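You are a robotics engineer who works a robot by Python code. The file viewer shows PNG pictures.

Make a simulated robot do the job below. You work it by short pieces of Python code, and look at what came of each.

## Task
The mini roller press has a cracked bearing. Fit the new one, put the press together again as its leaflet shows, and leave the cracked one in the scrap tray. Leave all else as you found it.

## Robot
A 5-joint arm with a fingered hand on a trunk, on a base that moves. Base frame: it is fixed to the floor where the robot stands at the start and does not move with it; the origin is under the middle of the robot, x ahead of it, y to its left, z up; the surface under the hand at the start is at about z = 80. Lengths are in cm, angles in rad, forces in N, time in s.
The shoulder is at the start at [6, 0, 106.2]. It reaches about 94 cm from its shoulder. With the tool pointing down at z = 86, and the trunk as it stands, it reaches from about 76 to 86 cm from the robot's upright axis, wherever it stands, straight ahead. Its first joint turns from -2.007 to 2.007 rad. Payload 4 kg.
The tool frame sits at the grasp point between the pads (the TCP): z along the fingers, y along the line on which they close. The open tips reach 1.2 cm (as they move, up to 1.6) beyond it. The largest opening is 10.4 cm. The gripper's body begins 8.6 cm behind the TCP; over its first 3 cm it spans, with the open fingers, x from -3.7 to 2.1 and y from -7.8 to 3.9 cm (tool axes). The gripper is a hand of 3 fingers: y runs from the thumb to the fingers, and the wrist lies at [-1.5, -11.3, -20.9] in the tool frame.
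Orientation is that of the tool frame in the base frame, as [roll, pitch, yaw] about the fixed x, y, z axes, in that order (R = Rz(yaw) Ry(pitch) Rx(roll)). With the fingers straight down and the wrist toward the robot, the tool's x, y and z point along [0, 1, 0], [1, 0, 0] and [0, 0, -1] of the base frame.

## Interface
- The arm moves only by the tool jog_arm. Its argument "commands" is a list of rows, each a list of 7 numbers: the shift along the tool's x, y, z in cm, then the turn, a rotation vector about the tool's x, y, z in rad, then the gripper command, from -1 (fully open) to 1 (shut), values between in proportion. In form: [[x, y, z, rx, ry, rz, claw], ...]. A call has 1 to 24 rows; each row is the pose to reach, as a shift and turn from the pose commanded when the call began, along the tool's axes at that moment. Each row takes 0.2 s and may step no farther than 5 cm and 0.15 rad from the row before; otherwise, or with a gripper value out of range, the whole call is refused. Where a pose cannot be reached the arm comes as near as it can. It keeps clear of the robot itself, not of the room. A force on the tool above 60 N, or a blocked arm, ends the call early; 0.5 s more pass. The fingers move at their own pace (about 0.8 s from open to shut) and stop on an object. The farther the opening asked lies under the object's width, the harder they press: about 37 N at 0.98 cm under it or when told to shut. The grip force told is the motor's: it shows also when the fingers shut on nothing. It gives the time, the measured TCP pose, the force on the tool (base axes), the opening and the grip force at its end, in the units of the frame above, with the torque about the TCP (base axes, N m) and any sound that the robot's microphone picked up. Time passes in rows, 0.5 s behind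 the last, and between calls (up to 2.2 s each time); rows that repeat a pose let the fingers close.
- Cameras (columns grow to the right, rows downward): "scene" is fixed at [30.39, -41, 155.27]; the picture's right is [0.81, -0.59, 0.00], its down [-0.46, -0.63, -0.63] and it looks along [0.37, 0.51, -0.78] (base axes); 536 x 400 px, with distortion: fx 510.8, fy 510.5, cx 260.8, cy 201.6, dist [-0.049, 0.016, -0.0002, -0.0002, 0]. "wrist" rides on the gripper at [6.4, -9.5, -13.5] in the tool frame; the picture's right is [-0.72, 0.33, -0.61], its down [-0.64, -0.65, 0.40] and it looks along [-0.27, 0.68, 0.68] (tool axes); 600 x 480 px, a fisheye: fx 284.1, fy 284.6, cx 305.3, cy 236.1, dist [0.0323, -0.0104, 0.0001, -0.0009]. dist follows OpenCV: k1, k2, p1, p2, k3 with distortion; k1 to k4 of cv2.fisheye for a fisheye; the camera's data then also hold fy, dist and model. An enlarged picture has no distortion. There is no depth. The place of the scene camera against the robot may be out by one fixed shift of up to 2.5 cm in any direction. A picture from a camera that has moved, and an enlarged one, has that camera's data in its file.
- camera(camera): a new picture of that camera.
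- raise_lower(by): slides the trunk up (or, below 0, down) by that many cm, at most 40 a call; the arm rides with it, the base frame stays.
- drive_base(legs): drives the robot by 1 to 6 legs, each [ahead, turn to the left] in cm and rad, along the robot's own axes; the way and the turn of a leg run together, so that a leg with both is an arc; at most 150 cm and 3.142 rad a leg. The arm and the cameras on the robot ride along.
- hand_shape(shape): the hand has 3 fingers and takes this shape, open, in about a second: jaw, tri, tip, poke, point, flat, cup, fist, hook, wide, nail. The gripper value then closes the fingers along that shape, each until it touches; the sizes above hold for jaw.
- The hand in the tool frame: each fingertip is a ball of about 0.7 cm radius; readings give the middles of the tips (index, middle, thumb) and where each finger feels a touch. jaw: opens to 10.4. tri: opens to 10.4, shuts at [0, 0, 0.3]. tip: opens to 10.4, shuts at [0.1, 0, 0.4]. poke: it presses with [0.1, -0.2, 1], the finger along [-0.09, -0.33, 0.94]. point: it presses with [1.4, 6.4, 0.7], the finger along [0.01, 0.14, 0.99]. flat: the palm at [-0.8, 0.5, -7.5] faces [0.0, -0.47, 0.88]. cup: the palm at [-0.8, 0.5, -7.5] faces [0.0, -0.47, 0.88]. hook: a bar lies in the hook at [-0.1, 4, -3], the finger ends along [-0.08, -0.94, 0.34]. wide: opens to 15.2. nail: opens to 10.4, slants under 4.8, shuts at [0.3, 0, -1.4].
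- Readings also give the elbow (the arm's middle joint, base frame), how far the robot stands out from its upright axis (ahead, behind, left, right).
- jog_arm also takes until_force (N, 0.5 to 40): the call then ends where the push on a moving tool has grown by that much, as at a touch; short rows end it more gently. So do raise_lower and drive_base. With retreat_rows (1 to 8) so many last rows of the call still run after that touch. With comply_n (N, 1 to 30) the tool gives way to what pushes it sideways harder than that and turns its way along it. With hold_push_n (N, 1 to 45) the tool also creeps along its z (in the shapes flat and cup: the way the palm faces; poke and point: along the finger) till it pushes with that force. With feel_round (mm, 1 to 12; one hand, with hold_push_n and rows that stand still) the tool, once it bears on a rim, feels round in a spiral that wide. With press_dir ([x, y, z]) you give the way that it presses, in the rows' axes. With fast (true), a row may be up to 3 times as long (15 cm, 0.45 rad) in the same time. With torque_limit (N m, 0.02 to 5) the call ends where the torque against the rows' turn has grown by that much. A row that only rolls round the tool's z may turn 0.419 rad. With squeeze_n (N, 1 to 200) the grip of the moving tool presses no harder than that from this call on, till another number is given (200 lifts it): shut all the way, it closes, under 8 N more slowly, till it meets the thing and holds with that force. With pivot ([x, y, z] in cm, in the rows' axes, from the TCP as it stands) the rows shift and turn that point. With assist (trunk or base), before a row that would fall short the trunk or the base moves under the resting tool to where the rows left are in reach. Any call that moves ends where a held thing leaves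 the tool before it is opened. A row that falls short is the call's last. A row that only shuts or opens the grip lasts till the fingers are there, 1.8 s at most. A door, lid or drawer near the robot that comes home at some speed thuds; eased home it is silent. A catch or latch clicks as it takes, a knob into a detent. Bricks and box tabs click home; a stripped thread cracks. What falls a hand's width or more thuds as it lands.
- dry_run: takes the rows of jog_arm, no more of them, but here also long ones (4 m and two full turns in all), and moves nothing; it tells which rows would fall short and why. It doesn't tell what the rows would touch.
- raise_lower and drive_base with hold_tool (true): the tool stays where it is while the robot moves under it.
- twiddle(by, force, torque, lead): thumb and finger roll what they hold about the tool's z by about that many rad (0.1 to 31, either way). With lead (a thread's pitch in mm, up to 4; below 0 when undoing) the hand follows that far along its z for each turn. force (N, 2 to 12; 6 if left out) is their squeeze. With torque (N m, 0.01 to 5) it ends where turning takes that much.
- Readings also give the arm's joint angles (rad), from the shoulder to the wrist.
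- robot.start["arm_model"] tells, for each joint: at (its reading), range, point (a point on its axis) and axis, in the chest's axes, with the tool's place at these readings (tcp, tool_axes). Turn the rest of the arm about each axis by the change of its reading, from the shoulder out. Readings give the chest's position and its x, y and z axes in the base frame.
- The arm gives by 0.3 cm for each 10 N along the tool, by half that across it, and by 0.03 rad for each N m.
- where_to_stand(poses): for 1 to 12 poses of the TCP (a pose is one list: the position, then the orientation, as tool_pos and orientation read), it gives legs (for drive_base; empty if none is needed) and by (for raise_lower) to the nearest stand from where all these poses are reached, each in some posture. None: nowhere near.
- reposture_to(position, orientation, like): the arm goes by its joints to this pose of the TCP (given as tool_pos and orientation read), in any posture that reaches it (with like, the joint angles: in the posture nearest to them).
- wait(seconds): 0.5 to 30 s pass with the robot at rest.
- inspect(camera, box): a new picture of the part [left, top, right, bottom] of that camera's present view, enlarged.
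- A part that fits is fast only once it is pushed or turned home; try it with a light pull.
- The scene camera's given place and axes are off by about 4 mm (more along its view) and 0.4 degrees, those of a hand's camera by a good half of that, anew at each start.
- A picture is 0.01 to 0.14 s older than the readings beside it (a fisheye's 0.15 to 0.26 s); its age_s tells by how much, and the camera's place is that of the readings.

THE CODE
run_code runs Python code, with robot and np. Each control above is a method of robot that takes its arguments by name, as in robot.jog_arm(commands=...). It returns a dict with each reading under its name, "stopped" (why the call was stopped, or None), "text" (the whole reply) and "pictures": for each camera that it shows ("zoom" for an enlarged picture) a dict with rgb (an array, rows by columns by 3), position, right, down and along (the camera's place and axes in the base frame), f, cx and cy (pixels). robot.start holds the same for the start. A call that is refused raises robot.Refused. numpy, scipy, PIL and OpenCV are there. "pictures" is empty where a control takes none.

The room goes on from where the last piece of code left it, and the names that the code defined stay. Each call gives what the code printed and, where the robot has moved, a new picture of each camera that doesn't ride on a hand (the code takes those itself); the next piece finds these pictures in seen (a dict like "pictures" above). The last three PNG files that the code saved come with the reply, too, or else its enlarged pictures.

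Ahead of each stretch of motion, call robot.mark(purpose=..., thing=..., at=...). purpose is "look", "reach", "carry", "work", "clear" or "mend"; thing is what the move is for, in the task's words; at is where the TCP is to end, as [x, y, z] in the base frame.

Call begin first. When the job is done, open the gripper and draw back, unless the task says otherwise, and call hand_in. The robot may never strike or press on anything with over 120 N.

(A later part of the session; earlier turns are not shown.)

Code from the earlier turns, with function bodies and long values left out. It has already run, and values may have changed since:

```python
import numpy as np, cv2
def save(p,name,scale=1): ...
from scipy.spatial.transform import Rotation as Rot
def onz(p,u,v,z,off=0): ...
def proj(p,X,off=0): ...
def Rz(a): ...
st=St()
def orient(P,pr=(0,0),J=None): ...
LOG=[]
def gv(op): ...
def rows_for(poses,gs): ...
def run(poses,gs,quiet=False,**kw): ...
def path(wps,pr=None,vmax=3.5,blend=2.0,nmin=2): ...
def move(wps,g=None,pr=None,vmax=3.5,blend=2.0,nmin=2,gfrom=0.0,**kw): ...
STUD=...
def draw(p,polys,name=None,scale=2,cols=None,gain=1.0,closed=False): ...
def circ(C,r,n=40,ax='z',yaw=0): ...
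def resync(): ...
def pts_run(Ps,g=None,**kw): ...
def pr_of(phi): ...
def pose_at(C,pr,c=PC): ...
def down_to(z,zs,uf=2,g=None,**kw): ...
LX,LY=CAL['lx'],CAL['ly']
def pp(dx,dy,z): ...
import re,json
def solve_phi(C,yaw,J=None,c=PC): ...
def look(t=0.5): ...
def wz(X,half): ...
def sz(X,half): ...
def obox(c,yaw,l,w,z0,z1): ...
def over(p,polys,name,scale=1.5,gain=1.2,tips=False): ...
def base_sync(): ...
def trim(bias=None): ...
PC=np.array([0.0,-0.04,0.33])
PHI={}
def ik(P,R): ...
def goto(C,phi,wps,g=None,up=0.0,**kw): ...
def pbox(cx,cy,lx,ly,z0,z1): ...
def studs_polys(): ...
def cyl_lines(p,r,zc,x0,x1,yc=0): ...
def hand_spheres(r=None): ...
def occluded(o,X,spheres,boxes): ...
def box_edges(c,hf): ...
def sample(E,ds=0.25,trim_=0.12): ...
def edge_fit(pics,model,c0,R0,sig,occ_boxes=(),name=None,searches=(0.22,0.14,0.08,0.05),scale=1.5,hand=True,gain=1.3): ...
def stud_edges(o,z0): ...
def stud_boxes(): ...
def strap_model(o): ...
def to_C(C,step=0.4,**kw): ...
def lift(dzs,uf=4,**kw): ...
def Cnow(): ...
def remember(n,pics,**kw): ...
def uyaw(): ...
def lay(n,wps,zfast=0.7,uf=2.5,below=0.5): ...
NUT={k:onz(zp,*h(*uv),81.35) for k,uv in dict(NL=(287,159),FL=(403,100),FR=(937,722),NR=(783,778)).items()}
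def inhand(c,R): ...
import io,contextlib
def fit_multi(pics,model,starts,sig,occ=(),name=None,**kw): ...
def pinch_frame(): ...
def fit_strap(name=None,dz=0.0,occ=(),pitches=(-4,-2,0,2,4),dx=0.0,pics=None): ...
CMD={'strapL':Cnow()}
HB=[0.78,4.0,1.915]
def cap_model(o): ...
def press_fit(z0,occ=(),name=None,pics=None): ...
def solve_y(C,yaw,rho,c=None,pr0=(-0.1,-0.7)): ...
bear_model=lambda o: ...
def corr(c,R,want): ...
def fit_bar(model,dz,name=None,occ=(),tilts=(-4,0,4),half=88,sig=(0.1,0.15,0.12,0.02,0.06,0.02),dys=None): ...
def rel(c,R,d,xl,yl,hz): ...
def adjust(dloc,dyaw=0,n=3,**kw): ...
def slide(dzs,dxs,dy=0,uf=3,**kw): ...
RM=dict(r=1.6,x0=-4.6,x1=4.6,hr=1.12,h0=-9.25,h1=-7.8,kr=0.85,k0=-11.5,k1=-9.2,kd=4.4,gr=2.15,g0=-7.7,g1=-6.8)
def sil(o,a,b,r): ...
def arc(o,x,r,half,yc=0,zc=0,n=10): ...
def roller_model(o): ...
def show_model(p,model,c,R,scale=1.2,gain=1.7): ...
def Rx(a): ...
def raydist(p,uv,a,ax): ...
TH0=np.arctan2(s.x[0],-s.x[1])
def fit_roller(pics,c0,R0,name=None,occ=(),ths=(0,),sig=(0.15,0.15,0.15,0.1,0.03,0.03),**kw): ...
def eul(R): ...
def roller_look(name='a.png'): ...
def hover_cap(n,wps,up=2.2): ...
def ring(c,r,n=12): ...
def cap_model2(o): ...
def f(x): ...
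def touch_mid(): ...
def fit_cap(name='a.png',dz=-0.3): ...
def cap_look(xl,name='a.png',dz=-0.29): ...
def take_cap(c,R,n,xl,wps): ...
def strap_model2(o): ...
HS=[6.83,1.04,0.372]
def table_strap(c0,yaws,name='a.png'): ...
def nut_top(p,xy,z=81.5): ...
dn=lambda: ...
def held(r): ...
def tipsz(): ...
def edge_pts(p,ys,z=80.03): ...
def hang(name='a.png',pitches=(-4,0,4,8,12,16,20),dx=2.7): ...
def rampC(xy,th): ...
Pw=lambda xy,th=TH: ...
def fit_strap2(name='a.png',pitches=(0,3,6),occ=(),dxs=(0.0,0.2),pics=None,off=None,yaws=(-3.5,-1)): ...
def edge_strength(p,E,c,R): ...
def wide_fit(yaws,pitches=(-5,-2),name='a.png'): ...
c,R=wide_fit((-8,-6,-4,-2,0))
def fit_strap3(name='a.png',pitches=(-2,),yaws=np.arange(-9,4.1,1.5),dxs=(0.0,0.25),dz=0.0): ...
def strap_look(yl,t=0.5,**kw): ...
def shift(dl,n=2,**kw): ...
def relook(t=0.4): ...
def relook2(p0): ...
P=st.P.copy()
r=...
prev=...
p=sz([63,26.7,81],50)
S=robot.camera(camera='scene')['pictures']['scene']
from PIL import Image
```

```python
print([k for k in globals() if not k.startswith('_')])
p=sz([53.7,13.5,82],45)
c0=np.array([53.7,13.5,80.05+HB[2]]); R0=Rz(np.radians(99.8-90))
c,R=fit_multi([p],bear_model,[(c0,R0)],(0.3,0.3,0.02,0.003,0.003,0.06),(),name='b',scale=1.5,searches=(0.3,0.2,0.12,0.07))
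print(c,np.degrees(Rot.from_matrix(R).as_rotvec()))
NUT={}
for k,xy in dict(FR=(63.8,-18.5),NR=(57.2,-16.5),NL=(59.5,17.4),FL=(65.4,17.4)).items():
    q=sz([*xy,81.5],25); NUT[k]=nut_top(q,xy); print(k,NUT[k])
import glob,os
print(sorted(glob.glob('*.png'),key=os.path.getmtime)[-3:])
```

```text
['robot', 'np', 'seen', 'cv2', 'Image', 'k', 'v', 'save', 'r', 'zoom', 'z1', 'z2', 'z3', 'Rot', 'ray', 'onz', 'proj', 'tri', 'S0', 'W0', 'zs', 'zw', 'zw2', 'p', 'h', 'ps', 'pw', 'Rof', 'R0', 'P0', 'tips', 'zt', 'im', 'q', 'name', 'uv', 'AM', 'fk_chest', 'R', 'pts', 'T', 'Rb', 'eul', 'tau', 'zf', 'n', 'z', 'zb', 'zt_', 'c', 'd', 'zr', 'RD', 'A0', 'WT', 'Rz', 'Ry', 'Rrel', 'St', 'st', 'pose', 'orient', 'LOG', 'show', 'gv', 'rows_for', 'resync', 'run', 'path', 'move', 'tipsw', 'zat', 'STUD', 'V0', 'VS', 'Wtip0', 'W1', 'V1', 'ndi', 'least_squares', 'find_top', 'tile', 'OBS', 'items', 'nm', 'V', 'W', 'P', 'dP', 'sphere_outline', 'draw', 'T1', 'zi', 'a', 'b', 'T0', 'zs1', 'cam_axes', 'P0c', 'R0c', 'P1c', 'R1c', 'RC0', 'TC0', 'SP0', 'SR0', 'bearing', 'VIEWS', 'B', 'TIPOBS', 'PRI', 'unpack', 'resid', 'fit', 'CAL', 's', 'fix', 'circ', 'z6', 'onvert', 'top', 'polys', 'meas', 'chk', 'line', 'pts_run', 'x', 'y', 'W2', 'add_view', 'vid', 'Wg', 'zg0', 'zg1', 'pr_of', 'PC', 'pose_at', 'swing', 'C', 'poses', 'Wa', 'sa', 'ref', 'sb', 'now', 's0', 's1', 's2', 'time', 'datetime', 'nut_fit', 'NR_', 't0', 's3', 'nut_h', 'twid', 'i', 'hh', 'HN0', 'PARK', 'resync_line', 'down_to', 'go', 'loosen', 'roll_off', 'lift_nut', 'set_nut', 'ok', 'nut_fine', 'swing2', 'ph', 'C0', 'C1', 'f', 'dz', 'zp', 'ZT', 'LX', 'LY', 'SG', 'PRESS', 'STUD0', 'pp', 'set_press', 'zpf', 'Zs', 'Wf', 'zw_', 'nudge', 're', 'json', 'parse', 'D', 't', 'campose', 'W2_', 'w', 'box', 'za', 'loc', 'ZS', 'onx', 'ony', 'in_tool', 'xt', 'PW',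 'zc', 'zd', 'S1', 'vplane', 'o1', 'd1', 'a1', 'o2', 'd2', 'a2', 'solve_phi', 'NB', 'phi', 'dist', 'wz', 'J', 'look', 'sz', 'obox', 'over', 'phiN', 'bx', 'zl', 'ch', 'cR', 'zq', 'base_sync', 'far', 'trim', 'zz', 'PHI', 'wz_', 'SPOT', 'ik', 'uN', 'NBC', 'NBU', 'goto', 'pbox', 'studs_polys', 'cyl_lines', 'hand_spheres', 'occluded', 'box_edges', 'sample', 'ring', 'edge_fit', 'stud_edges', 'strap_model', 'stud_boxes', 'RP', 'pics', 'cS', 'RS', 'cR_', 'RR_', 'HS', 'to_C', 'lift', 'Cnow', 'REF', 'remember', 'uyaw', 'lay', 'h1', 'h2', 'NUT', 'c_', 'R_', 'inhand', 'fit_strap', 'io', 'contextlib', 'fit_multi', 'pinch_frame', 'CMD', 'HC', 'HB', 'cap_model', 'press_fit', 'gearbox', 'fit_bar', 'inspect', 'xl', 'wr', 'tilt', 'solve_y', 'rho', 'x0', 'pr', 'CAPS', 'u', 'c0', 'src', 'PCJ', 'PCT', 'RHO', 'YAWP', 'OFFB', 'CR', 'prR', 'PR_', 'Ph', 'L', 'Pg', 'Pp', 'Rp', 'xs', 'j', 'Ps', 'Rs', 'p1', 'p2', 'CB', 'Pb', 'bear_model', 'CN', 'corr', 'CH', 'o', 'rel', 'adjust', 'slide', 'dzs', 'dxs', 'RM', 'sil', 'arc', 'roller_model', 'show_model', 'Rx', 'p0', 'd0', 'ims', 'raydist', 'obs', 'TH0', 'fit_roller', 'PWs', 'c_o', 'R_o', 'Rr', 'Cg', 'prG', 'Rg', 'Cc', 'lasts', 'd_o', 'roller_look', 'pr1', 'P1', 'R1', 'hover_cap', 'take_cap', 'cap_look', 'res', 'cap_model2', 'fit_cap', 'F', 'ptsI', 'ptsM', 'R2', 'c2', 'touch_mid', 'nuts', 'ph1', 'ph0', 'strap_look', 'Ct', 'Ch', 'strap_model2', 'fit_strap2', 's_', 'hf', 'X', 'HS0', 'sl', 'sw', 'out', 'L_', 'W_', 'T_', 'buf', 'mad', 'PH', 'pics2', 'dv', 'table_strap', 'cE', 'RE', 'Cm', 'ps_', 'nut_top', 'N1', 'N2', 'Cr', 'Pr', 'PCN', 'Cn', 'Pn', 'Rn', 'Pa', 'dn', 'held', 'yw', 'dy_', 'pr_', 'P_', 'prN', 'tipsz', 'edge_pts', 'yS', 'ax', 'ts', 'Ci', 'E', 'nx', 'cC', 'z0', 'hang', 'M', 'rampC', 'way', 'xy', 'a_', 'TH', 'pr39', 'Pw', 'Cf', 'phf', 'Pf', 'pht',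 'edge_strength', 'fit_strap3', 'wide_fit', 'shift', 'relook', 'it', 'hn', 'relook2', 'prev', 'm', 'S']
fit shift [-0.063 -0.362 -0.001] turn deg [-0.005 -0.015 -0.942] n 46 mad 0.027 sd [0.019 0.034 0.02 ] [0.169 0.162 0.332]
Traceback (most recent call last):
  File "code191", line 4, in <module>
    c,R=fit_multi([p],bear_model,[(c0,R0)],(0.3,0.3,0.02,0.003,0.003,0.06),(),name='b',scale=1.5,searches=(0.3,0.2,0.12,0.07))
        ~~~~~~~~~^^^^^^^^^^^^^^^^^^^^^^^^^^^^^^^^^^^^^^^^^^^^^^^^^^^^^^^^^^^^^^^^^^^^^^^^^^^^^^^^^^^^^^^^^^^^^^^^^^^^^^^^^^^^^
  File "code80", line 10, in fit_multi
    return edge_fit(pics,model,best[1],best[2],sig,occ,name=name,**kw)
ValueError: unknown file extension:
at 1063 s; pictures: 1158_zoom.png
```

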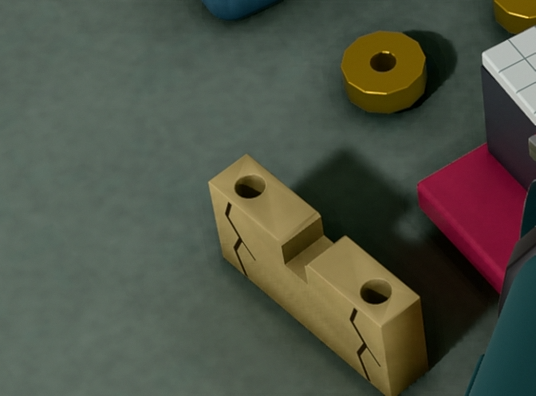

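```python
p=sz([53.7,13.2,82],50)
c,R=fit_multi([p],bear_model,[(c0,R0)],(0.3,0.3,0.02,0.003,0.003,0.06),(),name='b.png',scale=1.5,searches=(0.3,0.2,0.12,0.07))
print(c,np.degrees(Rot.from_matrix(R).as_rotvec()))
cOld,ROld=c,R
NUTS={}
for k,xy in dict(FR=(63.8,-18.5),NR=(57.2,-16.5),NL=(59.5,17.4),FL=(65.4,17.4)).items():
    q=sz([*xy,81.5],25); NUTS[k]=nut_top(q,xy); print(k,NUTS[k])
    draw(q,[proj(q,circ(NUTS[k],1.38))],f'n{k}.png',scale=1)
ims=[np.array(Image.open(f'n{k}.png')) for k in NUTS]
Image.fromarray(np.vstack([np.hstack([a[:380,:520] for a in ims[:2]]),np.hstack([a[:380,:520] for a in ims[2:]])])).save('nuts.png')
Image.open('b.png').save('b2.png') if os.path.exists('b.png') else print(glob.glob('b*.png')) if 'glob' in globals() else None
```

```text
fit shift [-0.032 -0.34  -0.001] turn deg [-0.011 -0.014 -1.437] n 42 mad 0.029 sd [0.019 0.032 0.02 ] [0.168 0.163 0.315]
[53.726 13.16  81.964] [-0.01  -0.014  8.363]
FR [ 63.75 -18.91  81.5 ]
NR [ 56.985 -16.235  81.5  ]
NL [59.45  17.365 81.5  ]
FL [65.335 17.275 81.5  ]
Traceback (most recent call last):
  File "code192", line 11, in <module>
    Image.open('b.png').save('b2.png') if os.path.exists('b.png') else print(glob.glob('b*.png')) if 'glob' in globals() else None
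                                          ^^
NameError: name 'os' is not defined. Did you forget to import 'os'?
at 1063 s; pictures: nNL.png, nFL.png, nuts.png
```

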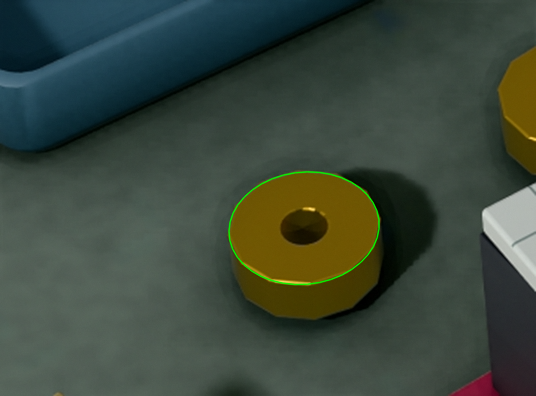

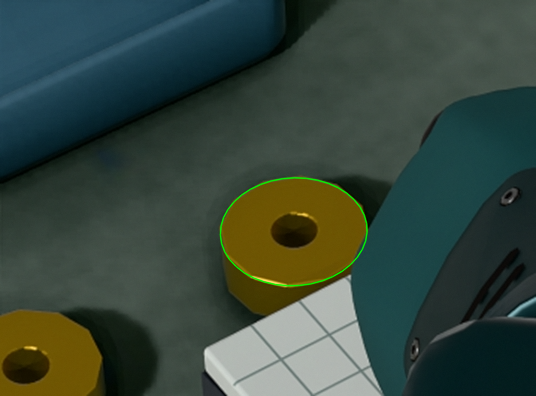

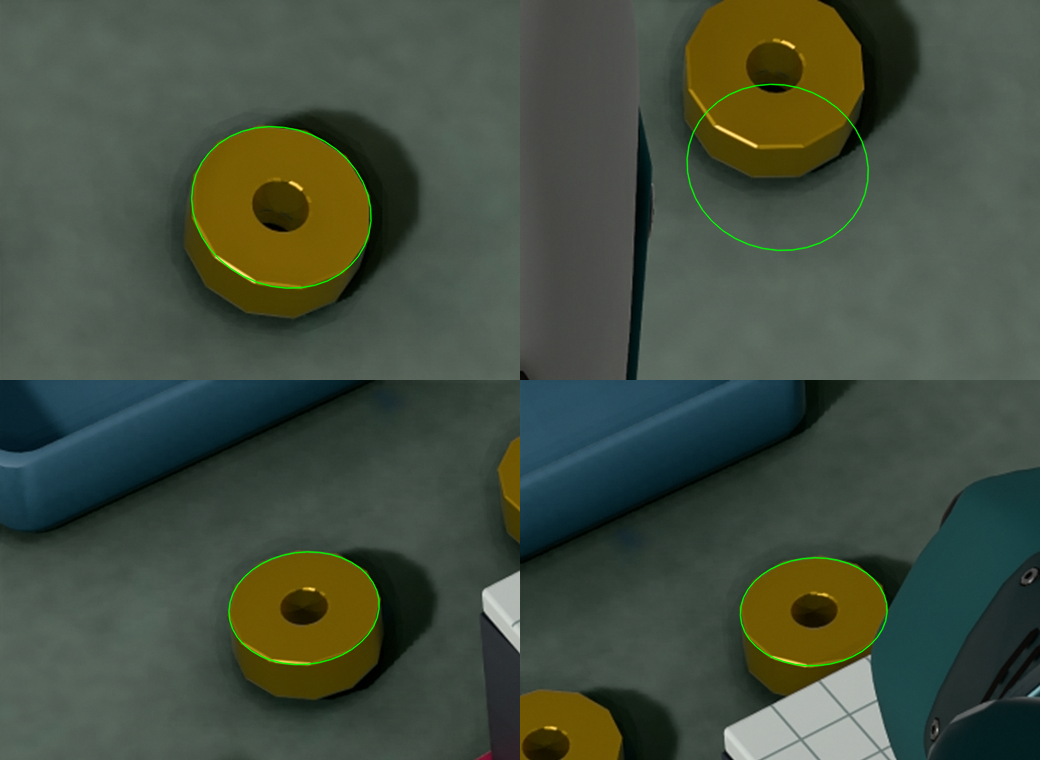

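```python
import os,glob
q=sz([57.9,-14.9,81.5],25); NUTS['NR']=nut_top(q,(57.9,-14.9)); print(NUTS['NR'])
C=np.array([53.68,13.25,83.35]); phi=solve_phi(C,np.radians(98.4),c=PC)[0]; print(np.degrees(phi))
P,R=pose_at(C+[0,0,2.5],pr_of(phi),PC); print(P,ik(P,R)[:2])
robot.mark(purpose='reach',thing='cracked bearing',at=[float(a) for a in pose_at(C,pr_of(phi),PC)[0]])
r=goto(C,phi,[[61,3,97.5],[53.3,13.4,97]],g=gv(9.6),up=2.5,blend=4.0)
look()
c,R=fit_bar(bear_model,-1.36-2.5,'b.png',half=105)
Cc=corr(c,R,[0,0,-1.36]); print(Cc,Cnow())
```

```text
[ 58.015 -14.935  81.5  ]
37.92937083450706
[53.482 13.261 86.117] (array([-0.718,  1.262,  0.67 ,  0.343, -0.878]), np.float64(0.0038131883307796098))
clock: 1065.9 | tool_pos: [53.54, 13.19, 86.03] | orientation: [-3.14, 0.631, -2.994] | contact_force: [0.0, -0.6, -0.4] | wrist_torque: [0.01, 0.02, 0.01] | finger_gap: 9.21 | finger_force: 0.0 | fingertips: [[-0.01, 5.52, 0.26], [-0.95, -0.43, -4.77], [0.03, -5.6, 0.32]] | joints allow a turn about the tool's z of: [0.0, 0.0]
est-cmd [ 0.136 -0.054 -0.056] [ 0.001 -0.005  0.   ]
fit shift [0.073 0.03  0.012] turn deg [-0.964  5.108 -0.031] n 74 mad 0.009 sd [0.057 0.037 0.037] [0.382 0.563 0.718]
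in hand [-0.196 -0.12  -3.843] [-0.965  9.108  0.003] clock 1066.4
[53.504 13.103 83.367] [53.68 13.25 85.85]
at 1066 s; pictures: scene, b.png
```

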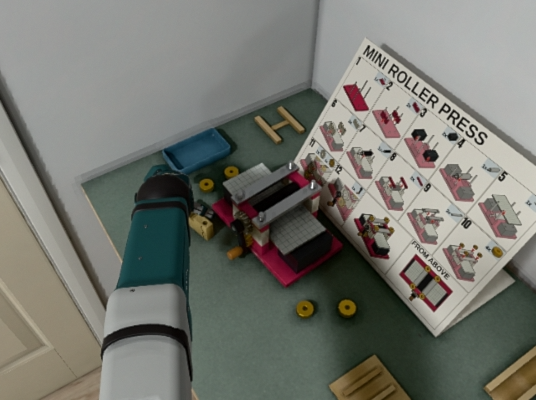

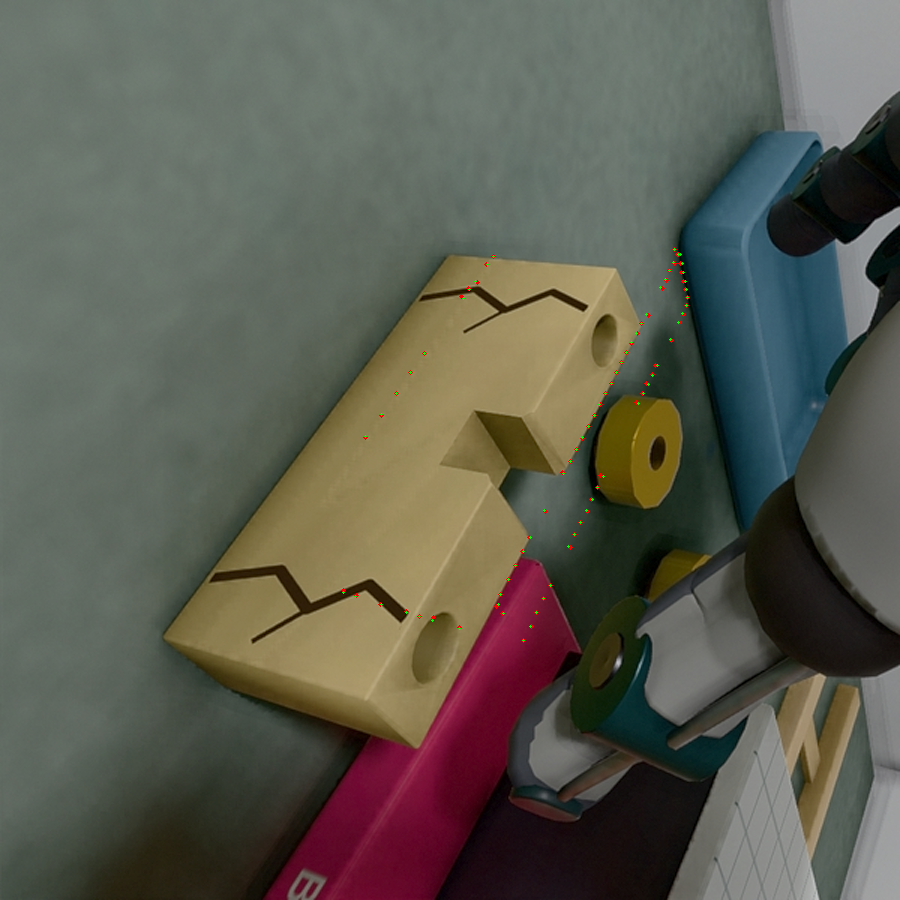

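```python
pw=wz([53.7,13.2,82],105)
def bedges(c,R):
    out=[]
    for sx in (-1,1):
        out.append(np.array([c+R@(np.array([sx,a,b])*HB) for a,b in ((-1,-1),(1,-1),(1,1),(-1,1),(-1,-1))]))
    for a in (-1,1):
        for b in (-1,1): out.append(np.array([c+R@(np.array([sx,a,b])*HB) for sx in (-1,1)]))
    return out
over(pw,bedges(cOld,ROld),'w.png',scale=1.5,tips=True)
over(p,bedges(cOld,ROld),'s.png',scale=1.5)
ps=sz([53.7,13.2,82],50); over(ps,bedges(cOld,ROld),'s2.png',scale=1.5)
```

```text
at 1066 s; pictures: w.png, s.png, s2.png
```

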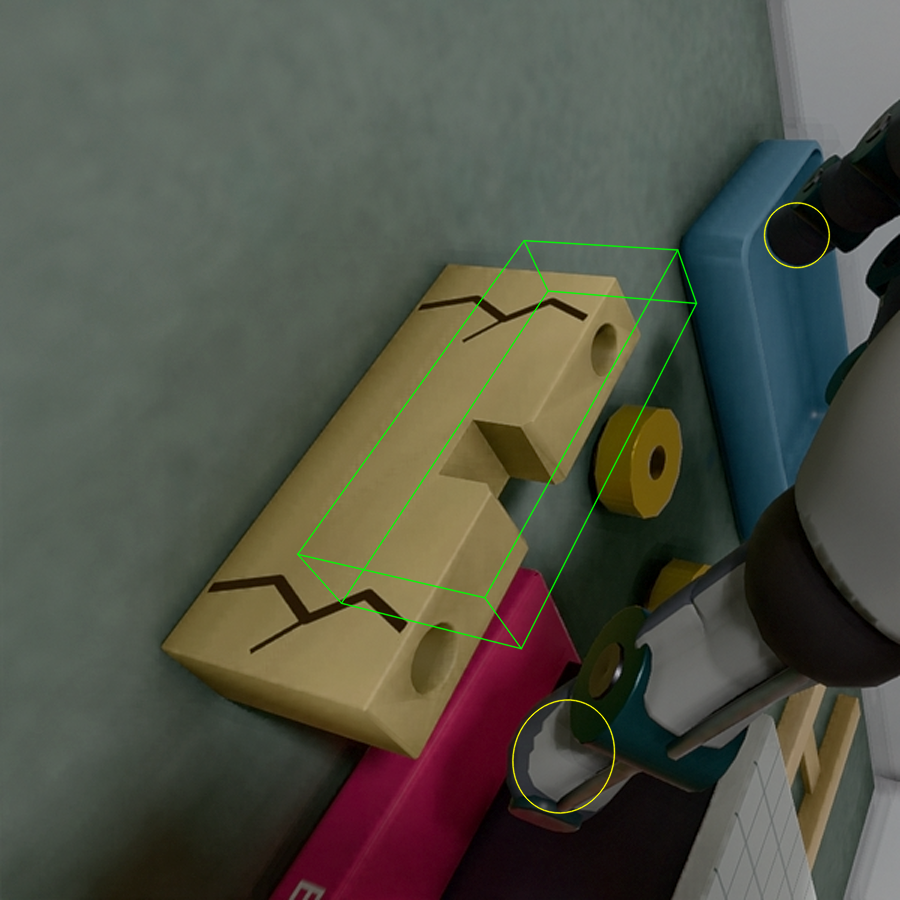

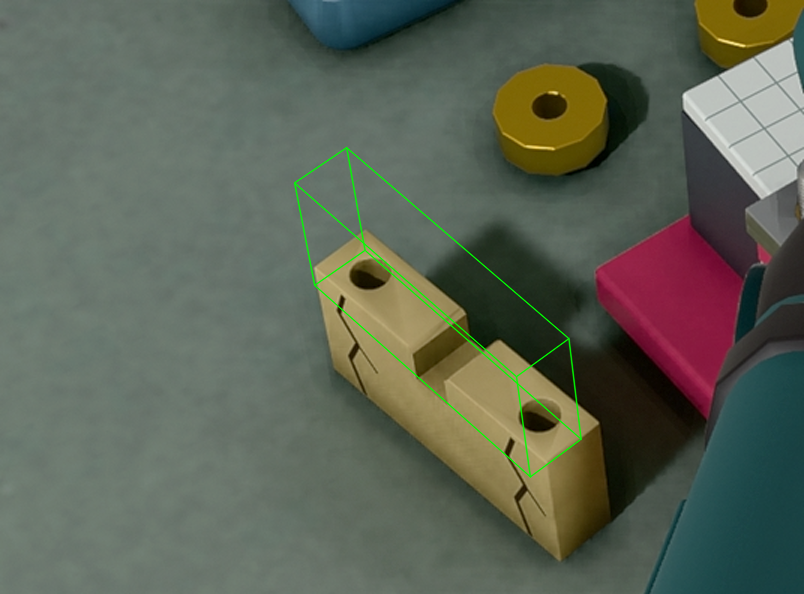

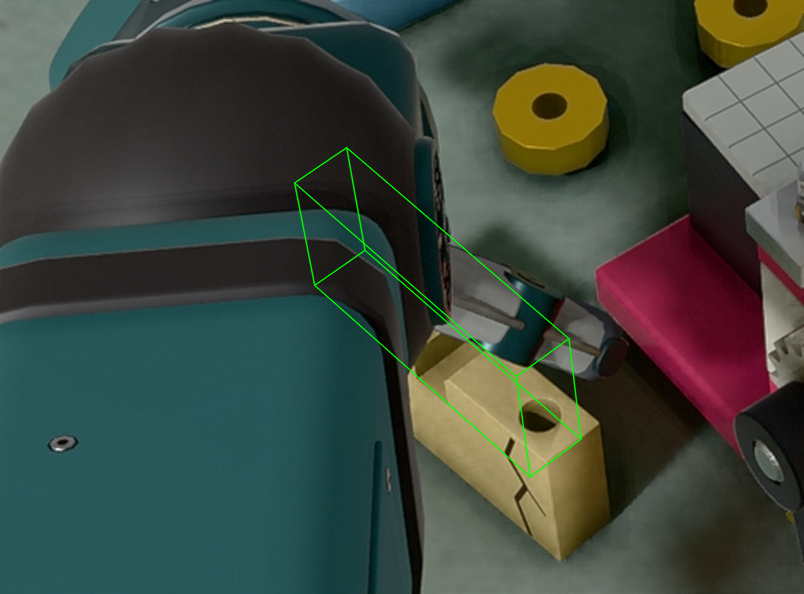

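```python
zt_=80.05+2*HB[2]
cs=[onz(p,(u+0.5)/1.5-0.5,(v+0.5)/1.5-0.5,zt_) for u,v in ((314,270),(366,231),(599,423),(548,462))]
print(np.round(cs,2))
cw=[onz(pw,(u+0.5)/1.5-0.5,(v+0.5)/1.5-0.5,zt_) for u,v in ((615,277),(639,337),(415,759),(368,711))]
print(np.round(cw,2))
c0=np.mean(cs,0)-[0,0,HB[2]]; d=(cs[0]+cs[1]-cs[2]-cs[3]); R0=Rz(np.arctan2(d[1],d[0])-np.pi/2)
c,R=fit_multi([pw],bear_model,[(c0,R0)],(0.3,0.3,0.05,0.003,0.003,0.06),(),name='b.png',scale=1.5,searches=(0.3,0.2,0.12,0.07))
print(c,np.degrees(Rot.from_matrix(R).as_rotvec()),inhand(c,R)); cOld,ROld=c,R
over(pw,bedges(cOld,ROld),'w.png',scale=1.5,tips=True)
over(p,bedges(cOld,ROld),'s.png',scale=1.5)
```

```text
[[51.41 14.44 83.88]
 [52.98 14.74 83.88]
 [54.34  6.88 83.88]
 [52.84  6.63 83.88]]
[[51.42 14.63 83.88]
 [52.99 14.84 83.88]
 [54.28  6.92 83.88]
 [52.84  6.71 83.88]]
fit shift [-0.081  0.065  0.073] turn deg [ 0.071  0.073 -0.333] n 151 mad 0.005 sd [0.026 0.013 0.023] [0.145 0.155 0.243]
[52.799 10.722 82.038] [0.065 0.079 9.734] (array([-1.369, -2.299, -3.756]), array([0.07 , 0.074, 1.323]))
at 1066 s; pictures: b.png, w.png, s.png
```

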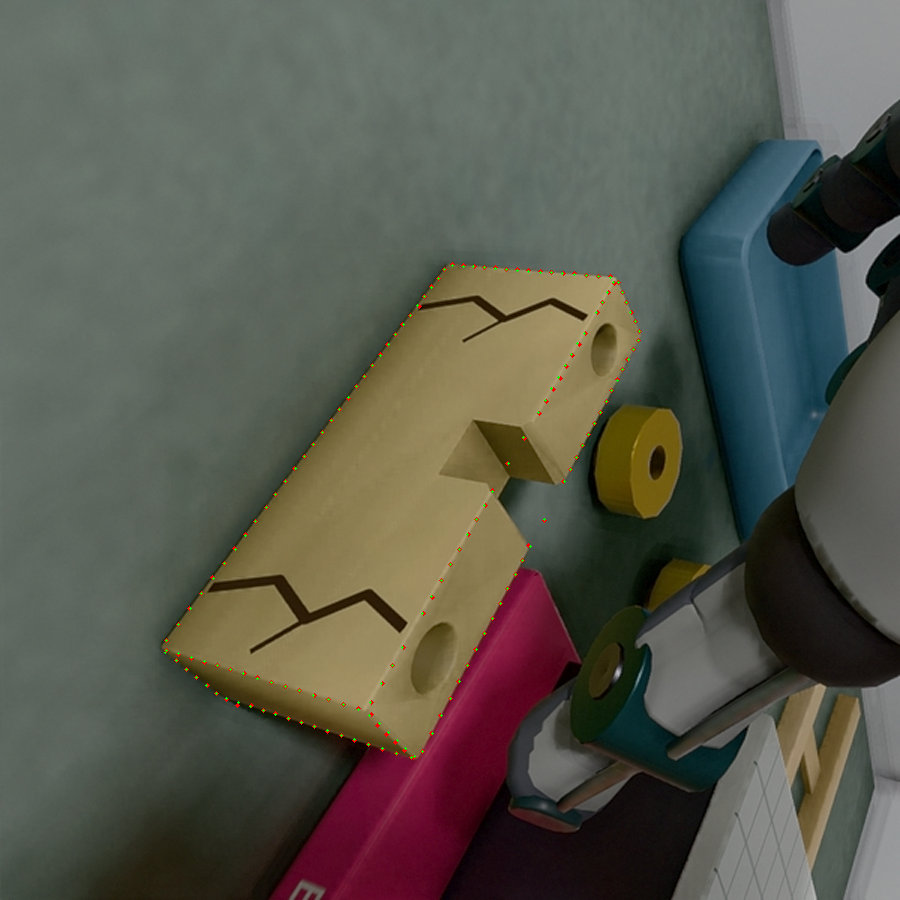

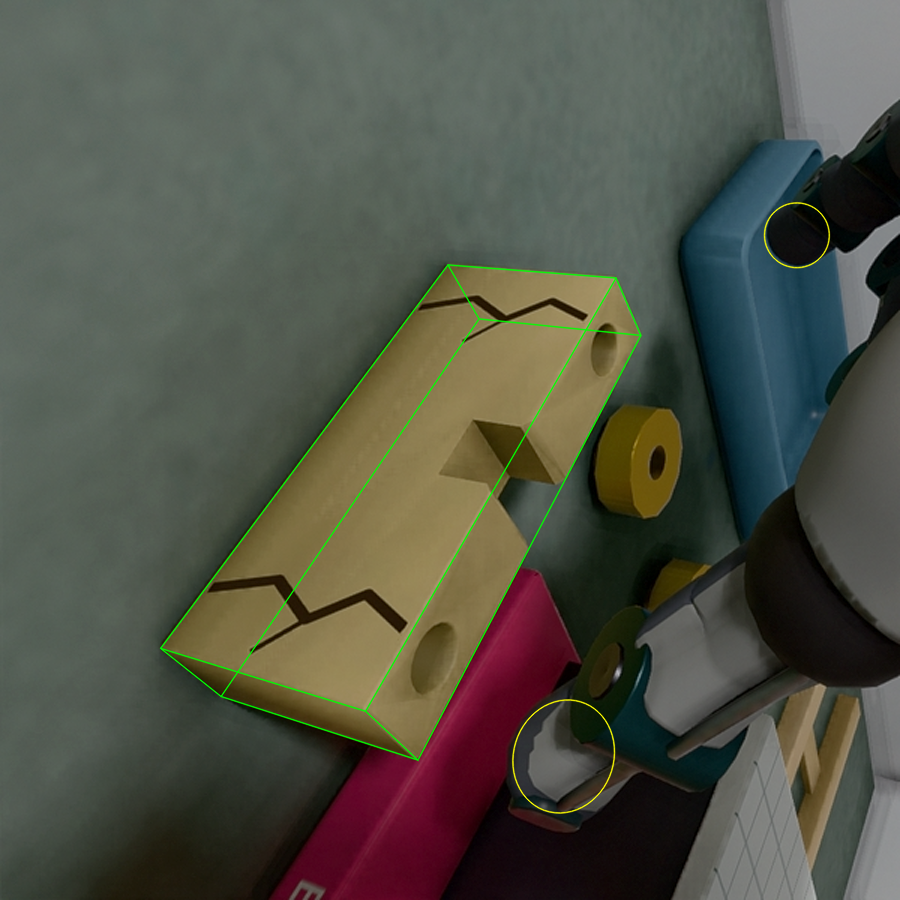

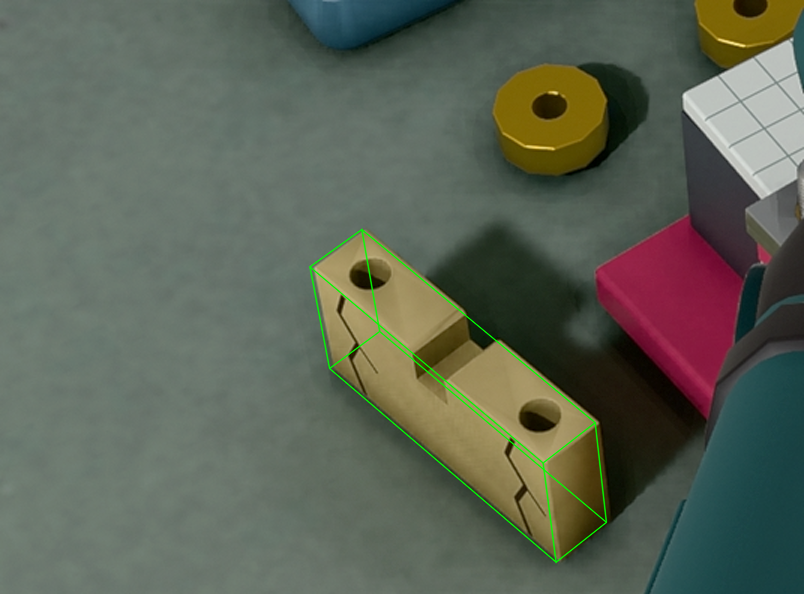

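```python
print(RM,TH0)
Cg=corr(cOld,ROld,[0,0,-1.36]); print(Cg)
for ph in (40,30,20,10,0,-8,-12,-16):
    P,R=pose_at(Cg,pr_of(np.radians(ph)),PC); print(ph,ik(P,R)[:2])
ps=sz([55,3,85],70)
zt=[(54,1.5,88.3)]
save(ps,'s.png',2)
```

```text
{'r': 1.6, 'x0': -4.6, 'x1': 4.6, 'hr': 1.18, 'h0': -9.25, 'h1': -7.8, 'kr': 0.7761179144053316, 'k0': -11.5, 'k1': -9.4, 'kd': 5.160694018739256, 'gr': 2.15, 'g0': -7.7, 'g1': -6.8} -0.21858236617401852
[52.662 10.776 83.454]
40 (array([-0.716,  1.155,  0.975,  0.109, -0.935]), np.float64(0.002858094533210036))
30 (array([-0.705,  1.242,  0.729,  0.402, -0.676]), np.float64(0.004610043764571773))
20 (array([-0.693,  1.343,  0.501,  0.604, -0.442]), np.float64(0.005903468804696373))
10 (array([-0.682,  1.483,  0.215,  0.787, -0.219]), np.float64(0.015163158727480308))
0 (array([-0.672,  1.483,  0.215,  0.798,  0.001]), np.float64(0.041770386184385444))
-8 (array([-0.664,  1.385,  0.414,  0.69 ,  0.176]), np.float64(0.007694569080021538))
-12 (array([-0.66 ,  1.345,  0.499,  0.635,  0.264]), np.float64(0.0077038920778308775))
-16 (array([-0.657,  1.308,  0.581,  0.577,  0.353]), np.float64(0.007641579261978113))
at 1066 s; pictures: s.png
```

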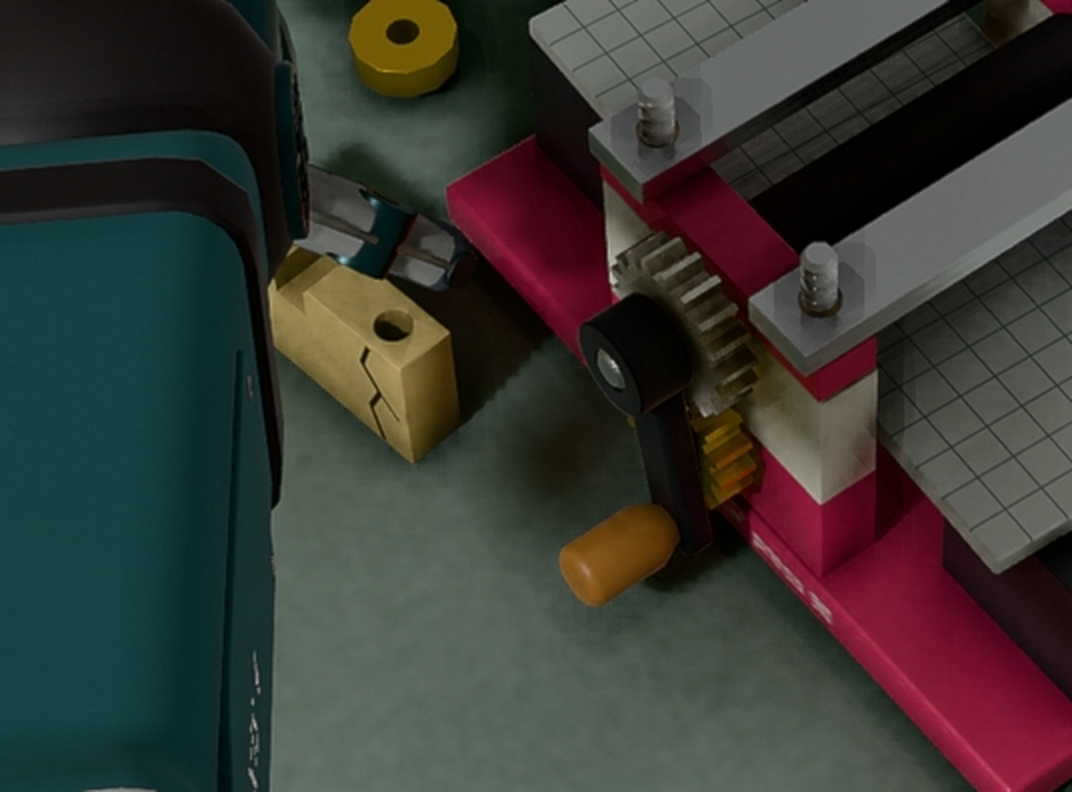

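```python
Cg=np.array([52.72,10.72,83.42]); phi=solve_phi(Cg,np.radians(99.7),c=PC)[0]; print(np.degrees(phi))
Pg,Rg=pose_at(Cg,pr_of(phi),PC)
robot.mark(purpose='reach',thing='cracked bearing',at=[float(a) for a in Pg])
r=goto(Cg,phi,[Pg+[0,0,2.1]],blend=1.0,vmax=0.9,until_force=3)
if not r['stopped']:
    look()
    c,R=fit_bar(bear_model,-1.36,'b.png',half=115); print(corr(c,R,[0,0,-1.36])-Cnow())
```

```text
39.41862559077338
clock: 1068.8 | tool_pos: [52.52, 10.78, 83.64] | orientation: [-3.141, 0.672, -2.971] | contact_force: [-0.3, -0.7, -0.3] | wrist_torque: [0.0, 0.01, 0.01] | finger_gap: 9.21 | finger_force: 0.1 | fingertips: [[-0.01, 5.52, 0.26], [-0.95, -0.43, -4.77], [0.03, -5.6, 0.32]] | joints allow a turn about the tool's z of: [0.0, 0.0]
est-cmd [ 0.104  0.025 -0.14 ] [-0.    -0.    -0.001]
fit shift [-0.004  0.004  0.117] turn deg [ 0.293 -0.141  0.266] n 113 mad 0.003 sd [0.042 0.026 0.028] [0.324 0.501 0.361]
in hand [-0.004  0.004 -1.243] [ 0.293 -0.141  0.266] clock 1069.3
[-0.005  0.003  0.117]
at 1069 s; pictures: scene, b.png
```

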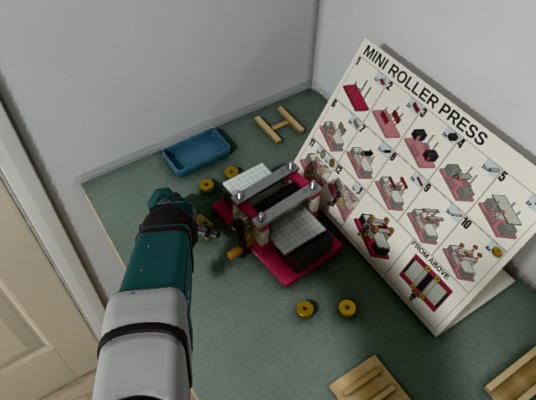

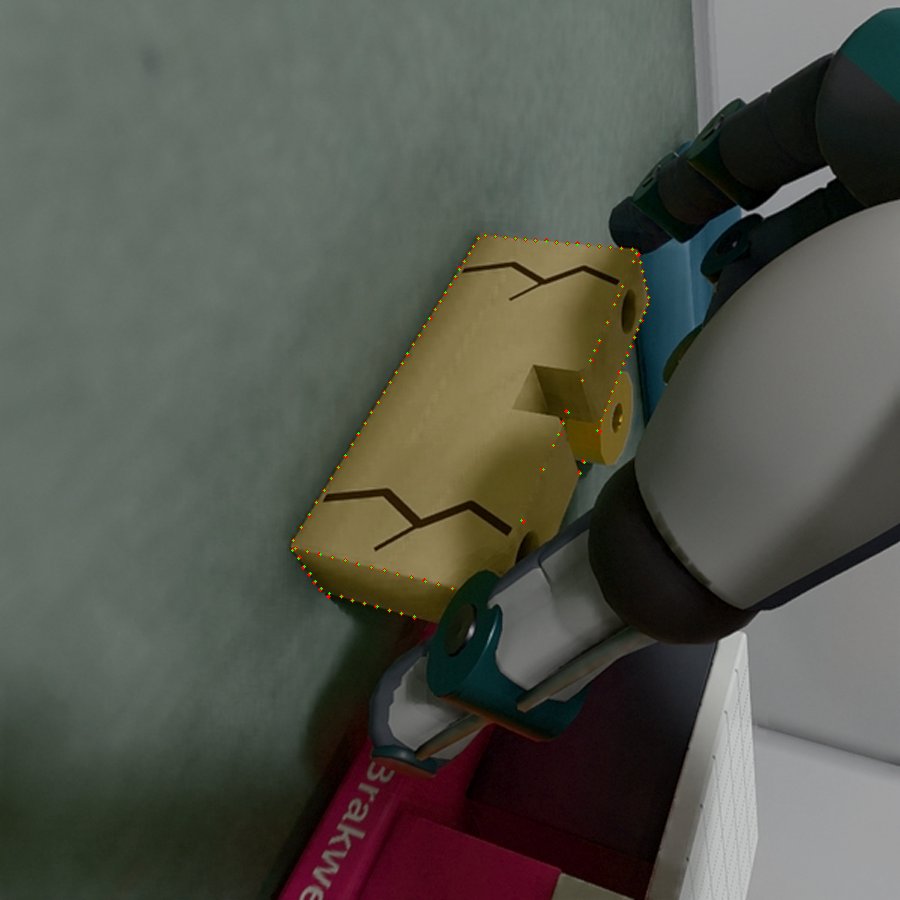

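```python
n=16; u=np.arange(1,n+1)/n; f=0.5*u+0.5*(0.5-0.5*np.cos(np.pi*u))
ph0=st.phi; phs=ph0+(np.radians(-15)-ph0)*f
Cs=[]; Cc=Cnow().copy(); fp=0
for ph,fi in zip(phs,f):
    yaw=np.radians(60)+ph; Cc=Cc-3.8*(fi-fp)*np.array([np.cos(yaw),np.sin(yaw),0]); fp=fi; Cs.append(Cc.copy())
poses=[pose_at(C_,pr_of(ph),PC) for C_,ph in zip(Cs,phs)]
print(Cs[-1],[round(ik(*q)[0][2],2) for q in poses])
print(robot.dry_run(commands=rows_for(poses,[1]*n))['text'])
r=pts_run([st.P]*3,g=1.0,squeeze_n=7); tipsz()
```

```text
[51.492  7.273 83.42 ] [np.float64(0.92), np.float64(0.87), np.float64(0.82), np.float64(0.77), np.float64(0.72), np.float64(0.69), np.float64(0.67), np.float64(0.67), np.float64(0.68), np.float64(0.72), np.float64(0.75), np.float64(0.8), np.float64(0.84), np.float64(0.88), np.float64(0.92), np.float64(0.95)]
every row is in reach
fingertips at the last pose, as now bent (base frame): [[55.7, 10.9, 83.3], [52.5, 5.6, 88.0], [47.4, 3.6, 83.3]]
clock: 1071.2 | tool_pos: [52.53, 10.77, 83.62] | orientation: [3.14, 0.67, -2.974] | contact_force: [0.3, 0.2, 1.6] | mean force: [0.03, 0.0, -0.01] | wrist_torque: [0.01, 0.0, 0.0] | finger_gap: 7.76 | finger_force: 6.4 | fingertips: [[-0.01, 4.27, 0.4], [-0.91, -0.4, -5.47], [0.02, -4.79, 0.19]] | touch: [[-0.02, 3.77, 0.47], -, [-0.09, -4.18, 0.02]] | joints allow a turn about the tool's z of: [0.0, 0.0]
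tips [[52.08, 14.98, 83.28], [53.45, 6.03, 83.42]]
touch [[52.21, 14.5, 83.23], [53.33, 6.62, 83.62]]
at 1071 s; pictures: scene
```

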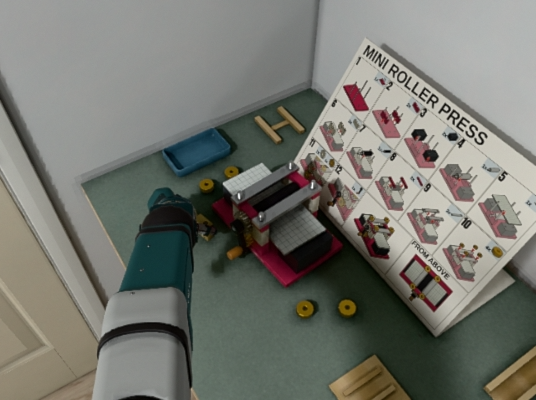

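```python
robot.mark(purpose='carry',thing='cracked bearing',at=[float(a) for a in poses[-1][0]])
r=run(poses,[1.0]*n,hold_push_n=2.5,press_dir=dn())
if not r['stopped']:
    st.phi=phs[-1]; st.pr=pr_of(st.phi); resync()
print(st.P,poses[-1][0]); tipsz()
look()
c,R=fit_bar(bear_model,-1.25,'b.png',half=115,tilts=(-12,-6,0,6,12))
```

```text
clock: 1074.9 | tool_pos: [51.58, 7.26, 83.23] | orientation: [3.138, -0.207, 2.291] | contact_force: [1.0, 1.0, 2.7] | wrist_torque: [0.0, -0.03, 0.02] | finger_gap: 7.79 | finger_force: 6.9 | fingertips: [[-0.01, 4.27, 0.4], [-0.87, -0.19, -5.92], [0.15, -4.66, 0.38]] | touch: [[-0.01, 3.84, 0.4], -, [0.07, -4.18, 0.19]] | joints allow a turn about the tool's z of: [0.0, 0.0]
[51.496  7.284 83.241] [51.566  7.249 83.743]
tips [[54.66, 10.15, 82.87], [47.84, 4.38, 82.88]]
touch [[54.34, 9.87, 82.86], [48.28, 4.61, 83.05]]
est-cmd [ 0.031 -0.029 -0.007] [ 0.004  0.001 -0.003]
fit shift [0.097 0.007 0.089] turn deg [-0.069 -0.291  0.567] n 99 mad 0.012 sd [0.018 0.063 0.08 ] [0.984 0.247 0.222]
in hand [ 0.097 -0.253 -1.161] [-0.069 -0.291  0.567] clock 1075.4
at 1075 s; pictures: scene, b.png
```

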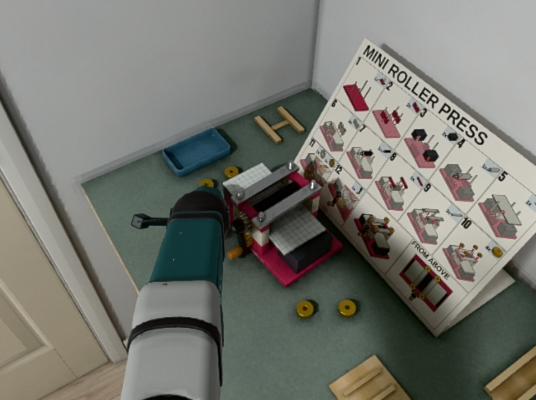

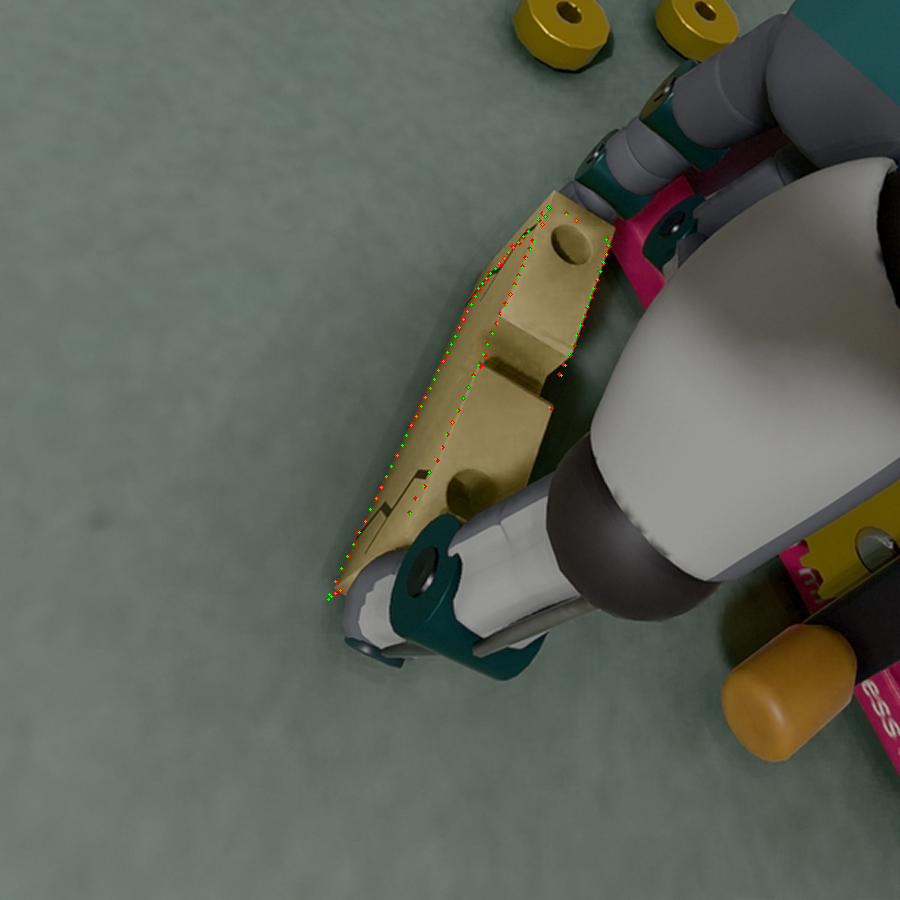

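```python
Pt=np.array([48.2,-40.3,99.9]); print(ik(Pt,orient(Pt,st.pr))[:2])
wps=[st.P+[0,0,2.5],[47.5,3,96],Pt]
poses,_=path(wps,None,3.5,4.0,2); print(len(poses),np.round(poses[0][0]-st.P,2),np.round(poses[1][0]-st.P,2))
d=robot.dry_run(commands=rows_for(poses,[1]*len(poses))); print(d['text'])
if d['text'].startswith('every'):
    robot.mark(purpose='carry',thing='cracked bearing',at=[62.9,26.4,83.5])
    r=move(wps,blend=4.0,squeeze_n=9); print(held(r),r['joint angles'],r['text'].split('stands out')[1][:40])
    look(); c,R=fit_bar(bear_model,-0.9,'b.png',half=115,tilts=(-12,-6,0,6,12))
```

```text
(array([-0.057, -0.112,  2.392,  0.19 ,  0.33 ]), np.float64(0.0005731269671376959))
22 [0.   0.   1.21] [-0.25 -0.26  2.71]
every row is in reach
fingertips at the last pose, as now bent (base frame): [[52.3, -39.6, 99.2], [48.2, -42.4, 105.2], [43.3, -40.7, 99.3]]
clock: 1080.3 | tool_pos: [48.05, -40.37, 99.6] | orientation: [-3.139, -0.204, 1.703] | contact_force: [-0.4, 0.2, -0.7] | wrist_torque: [0.0, 0.01, 0.02] | finger_gap: 7.38 | finger_force: 9.3 | fingertips: [[-0.03, 4.14, 0.46], [-0.87, -0.19, -5.92], [0.02, -4.88, 0.29]] | touch: [[0.12, 3.84, 0.38], -, [0.1, -4.21, 0.27]] | joints allow a turn about the tool's z of: [0.0, 0.0]
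True [-0.059, -0.108, 0.0, 2.398, 0.0, 0.182, 0.333] : [53.1, 28.6, 32.6, 32.6]
chest positio
est-cmd [-0.096 -0.082 -0.287] [ 0.     0.003 -0.   ]
fit shift [-0.076  0.181  0.04 ] turn deg [-0.243  5.63   1.494] n 97 mad 0.007 sd [0.016 0.04  0.073] [0.806 0.273 0.204]
in hand [-0.076 -0.149 -0.86 ] [-0.243  5.63   1.494] clock 1080.8
at 1081 s; pictures: scene, b.png
```

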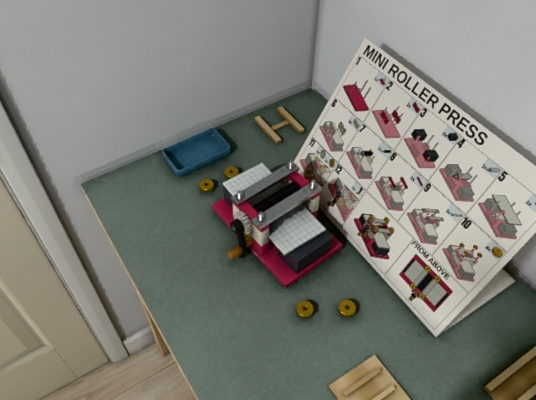

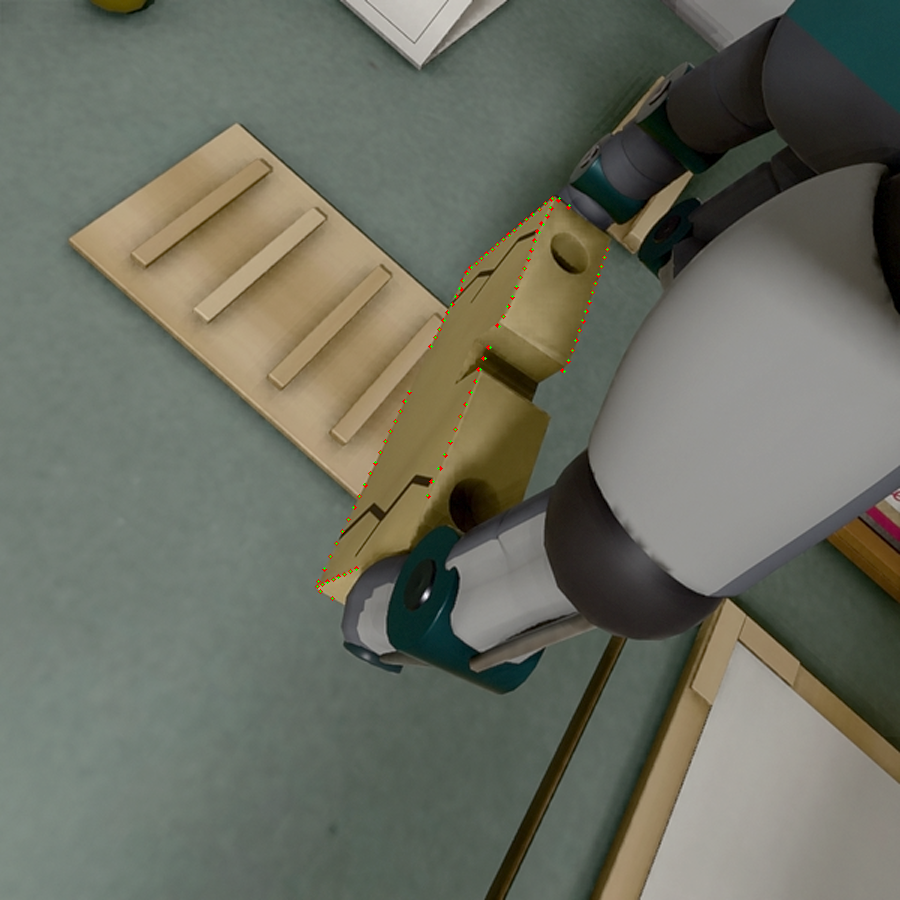

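```python
prev=None
for t in LOG:
    m=[l for l in t.split('\n') if l.startswith('robot x')]
    if m:
        v=np.array(eval(m[0].split(':')[1]))
        if prev is not None and np.linalg.norm((v-prev)*[1,1,30])>2.5: print(' | '.join(l for l in t.split('\n') if l.startswith(('clock','robot x','stands','chest p','stopped','base','drove','The','the'))))
        prev=v
ps=sz([64.4,1.6,91],60)
over(ps,[circ(STUD[k],0.33) for k in STUD]+[circ(STUD[k]-[0,0,1.57],0.45) for k in STUD],'s.png',scale=2)
pt=sz([63,26.4,82],50)
over(pt,obox([62.9,26.4],np.radians(-4),11.3,6.8,80.3,82.35),'t.png',scale=2)
```

```text
clock: 561.2 | robot x, y, heading: [-0.24, 0.06, -1.57] | stands out: [52.3, 28.6, 32.6, 32.6] | chest position: [0.12, -0.02, 106.22]
clock: 565.3 | robot x, y, heading: [-0.04, -62.5, -1.576] | stands out: [52.2, 28.6, 32.6, 32.6] | chest position: [-0.13, -62.4, 106.08]
clock: 570.9 | robot x, y, heading: [5.46, -60.94, 0.34] | stands out: [52.2, 28.6, 32.6, 32.6] | chest position: [5.04, -60.69, 106.16]
at 1081 s; pictures: s.png, t.png
```

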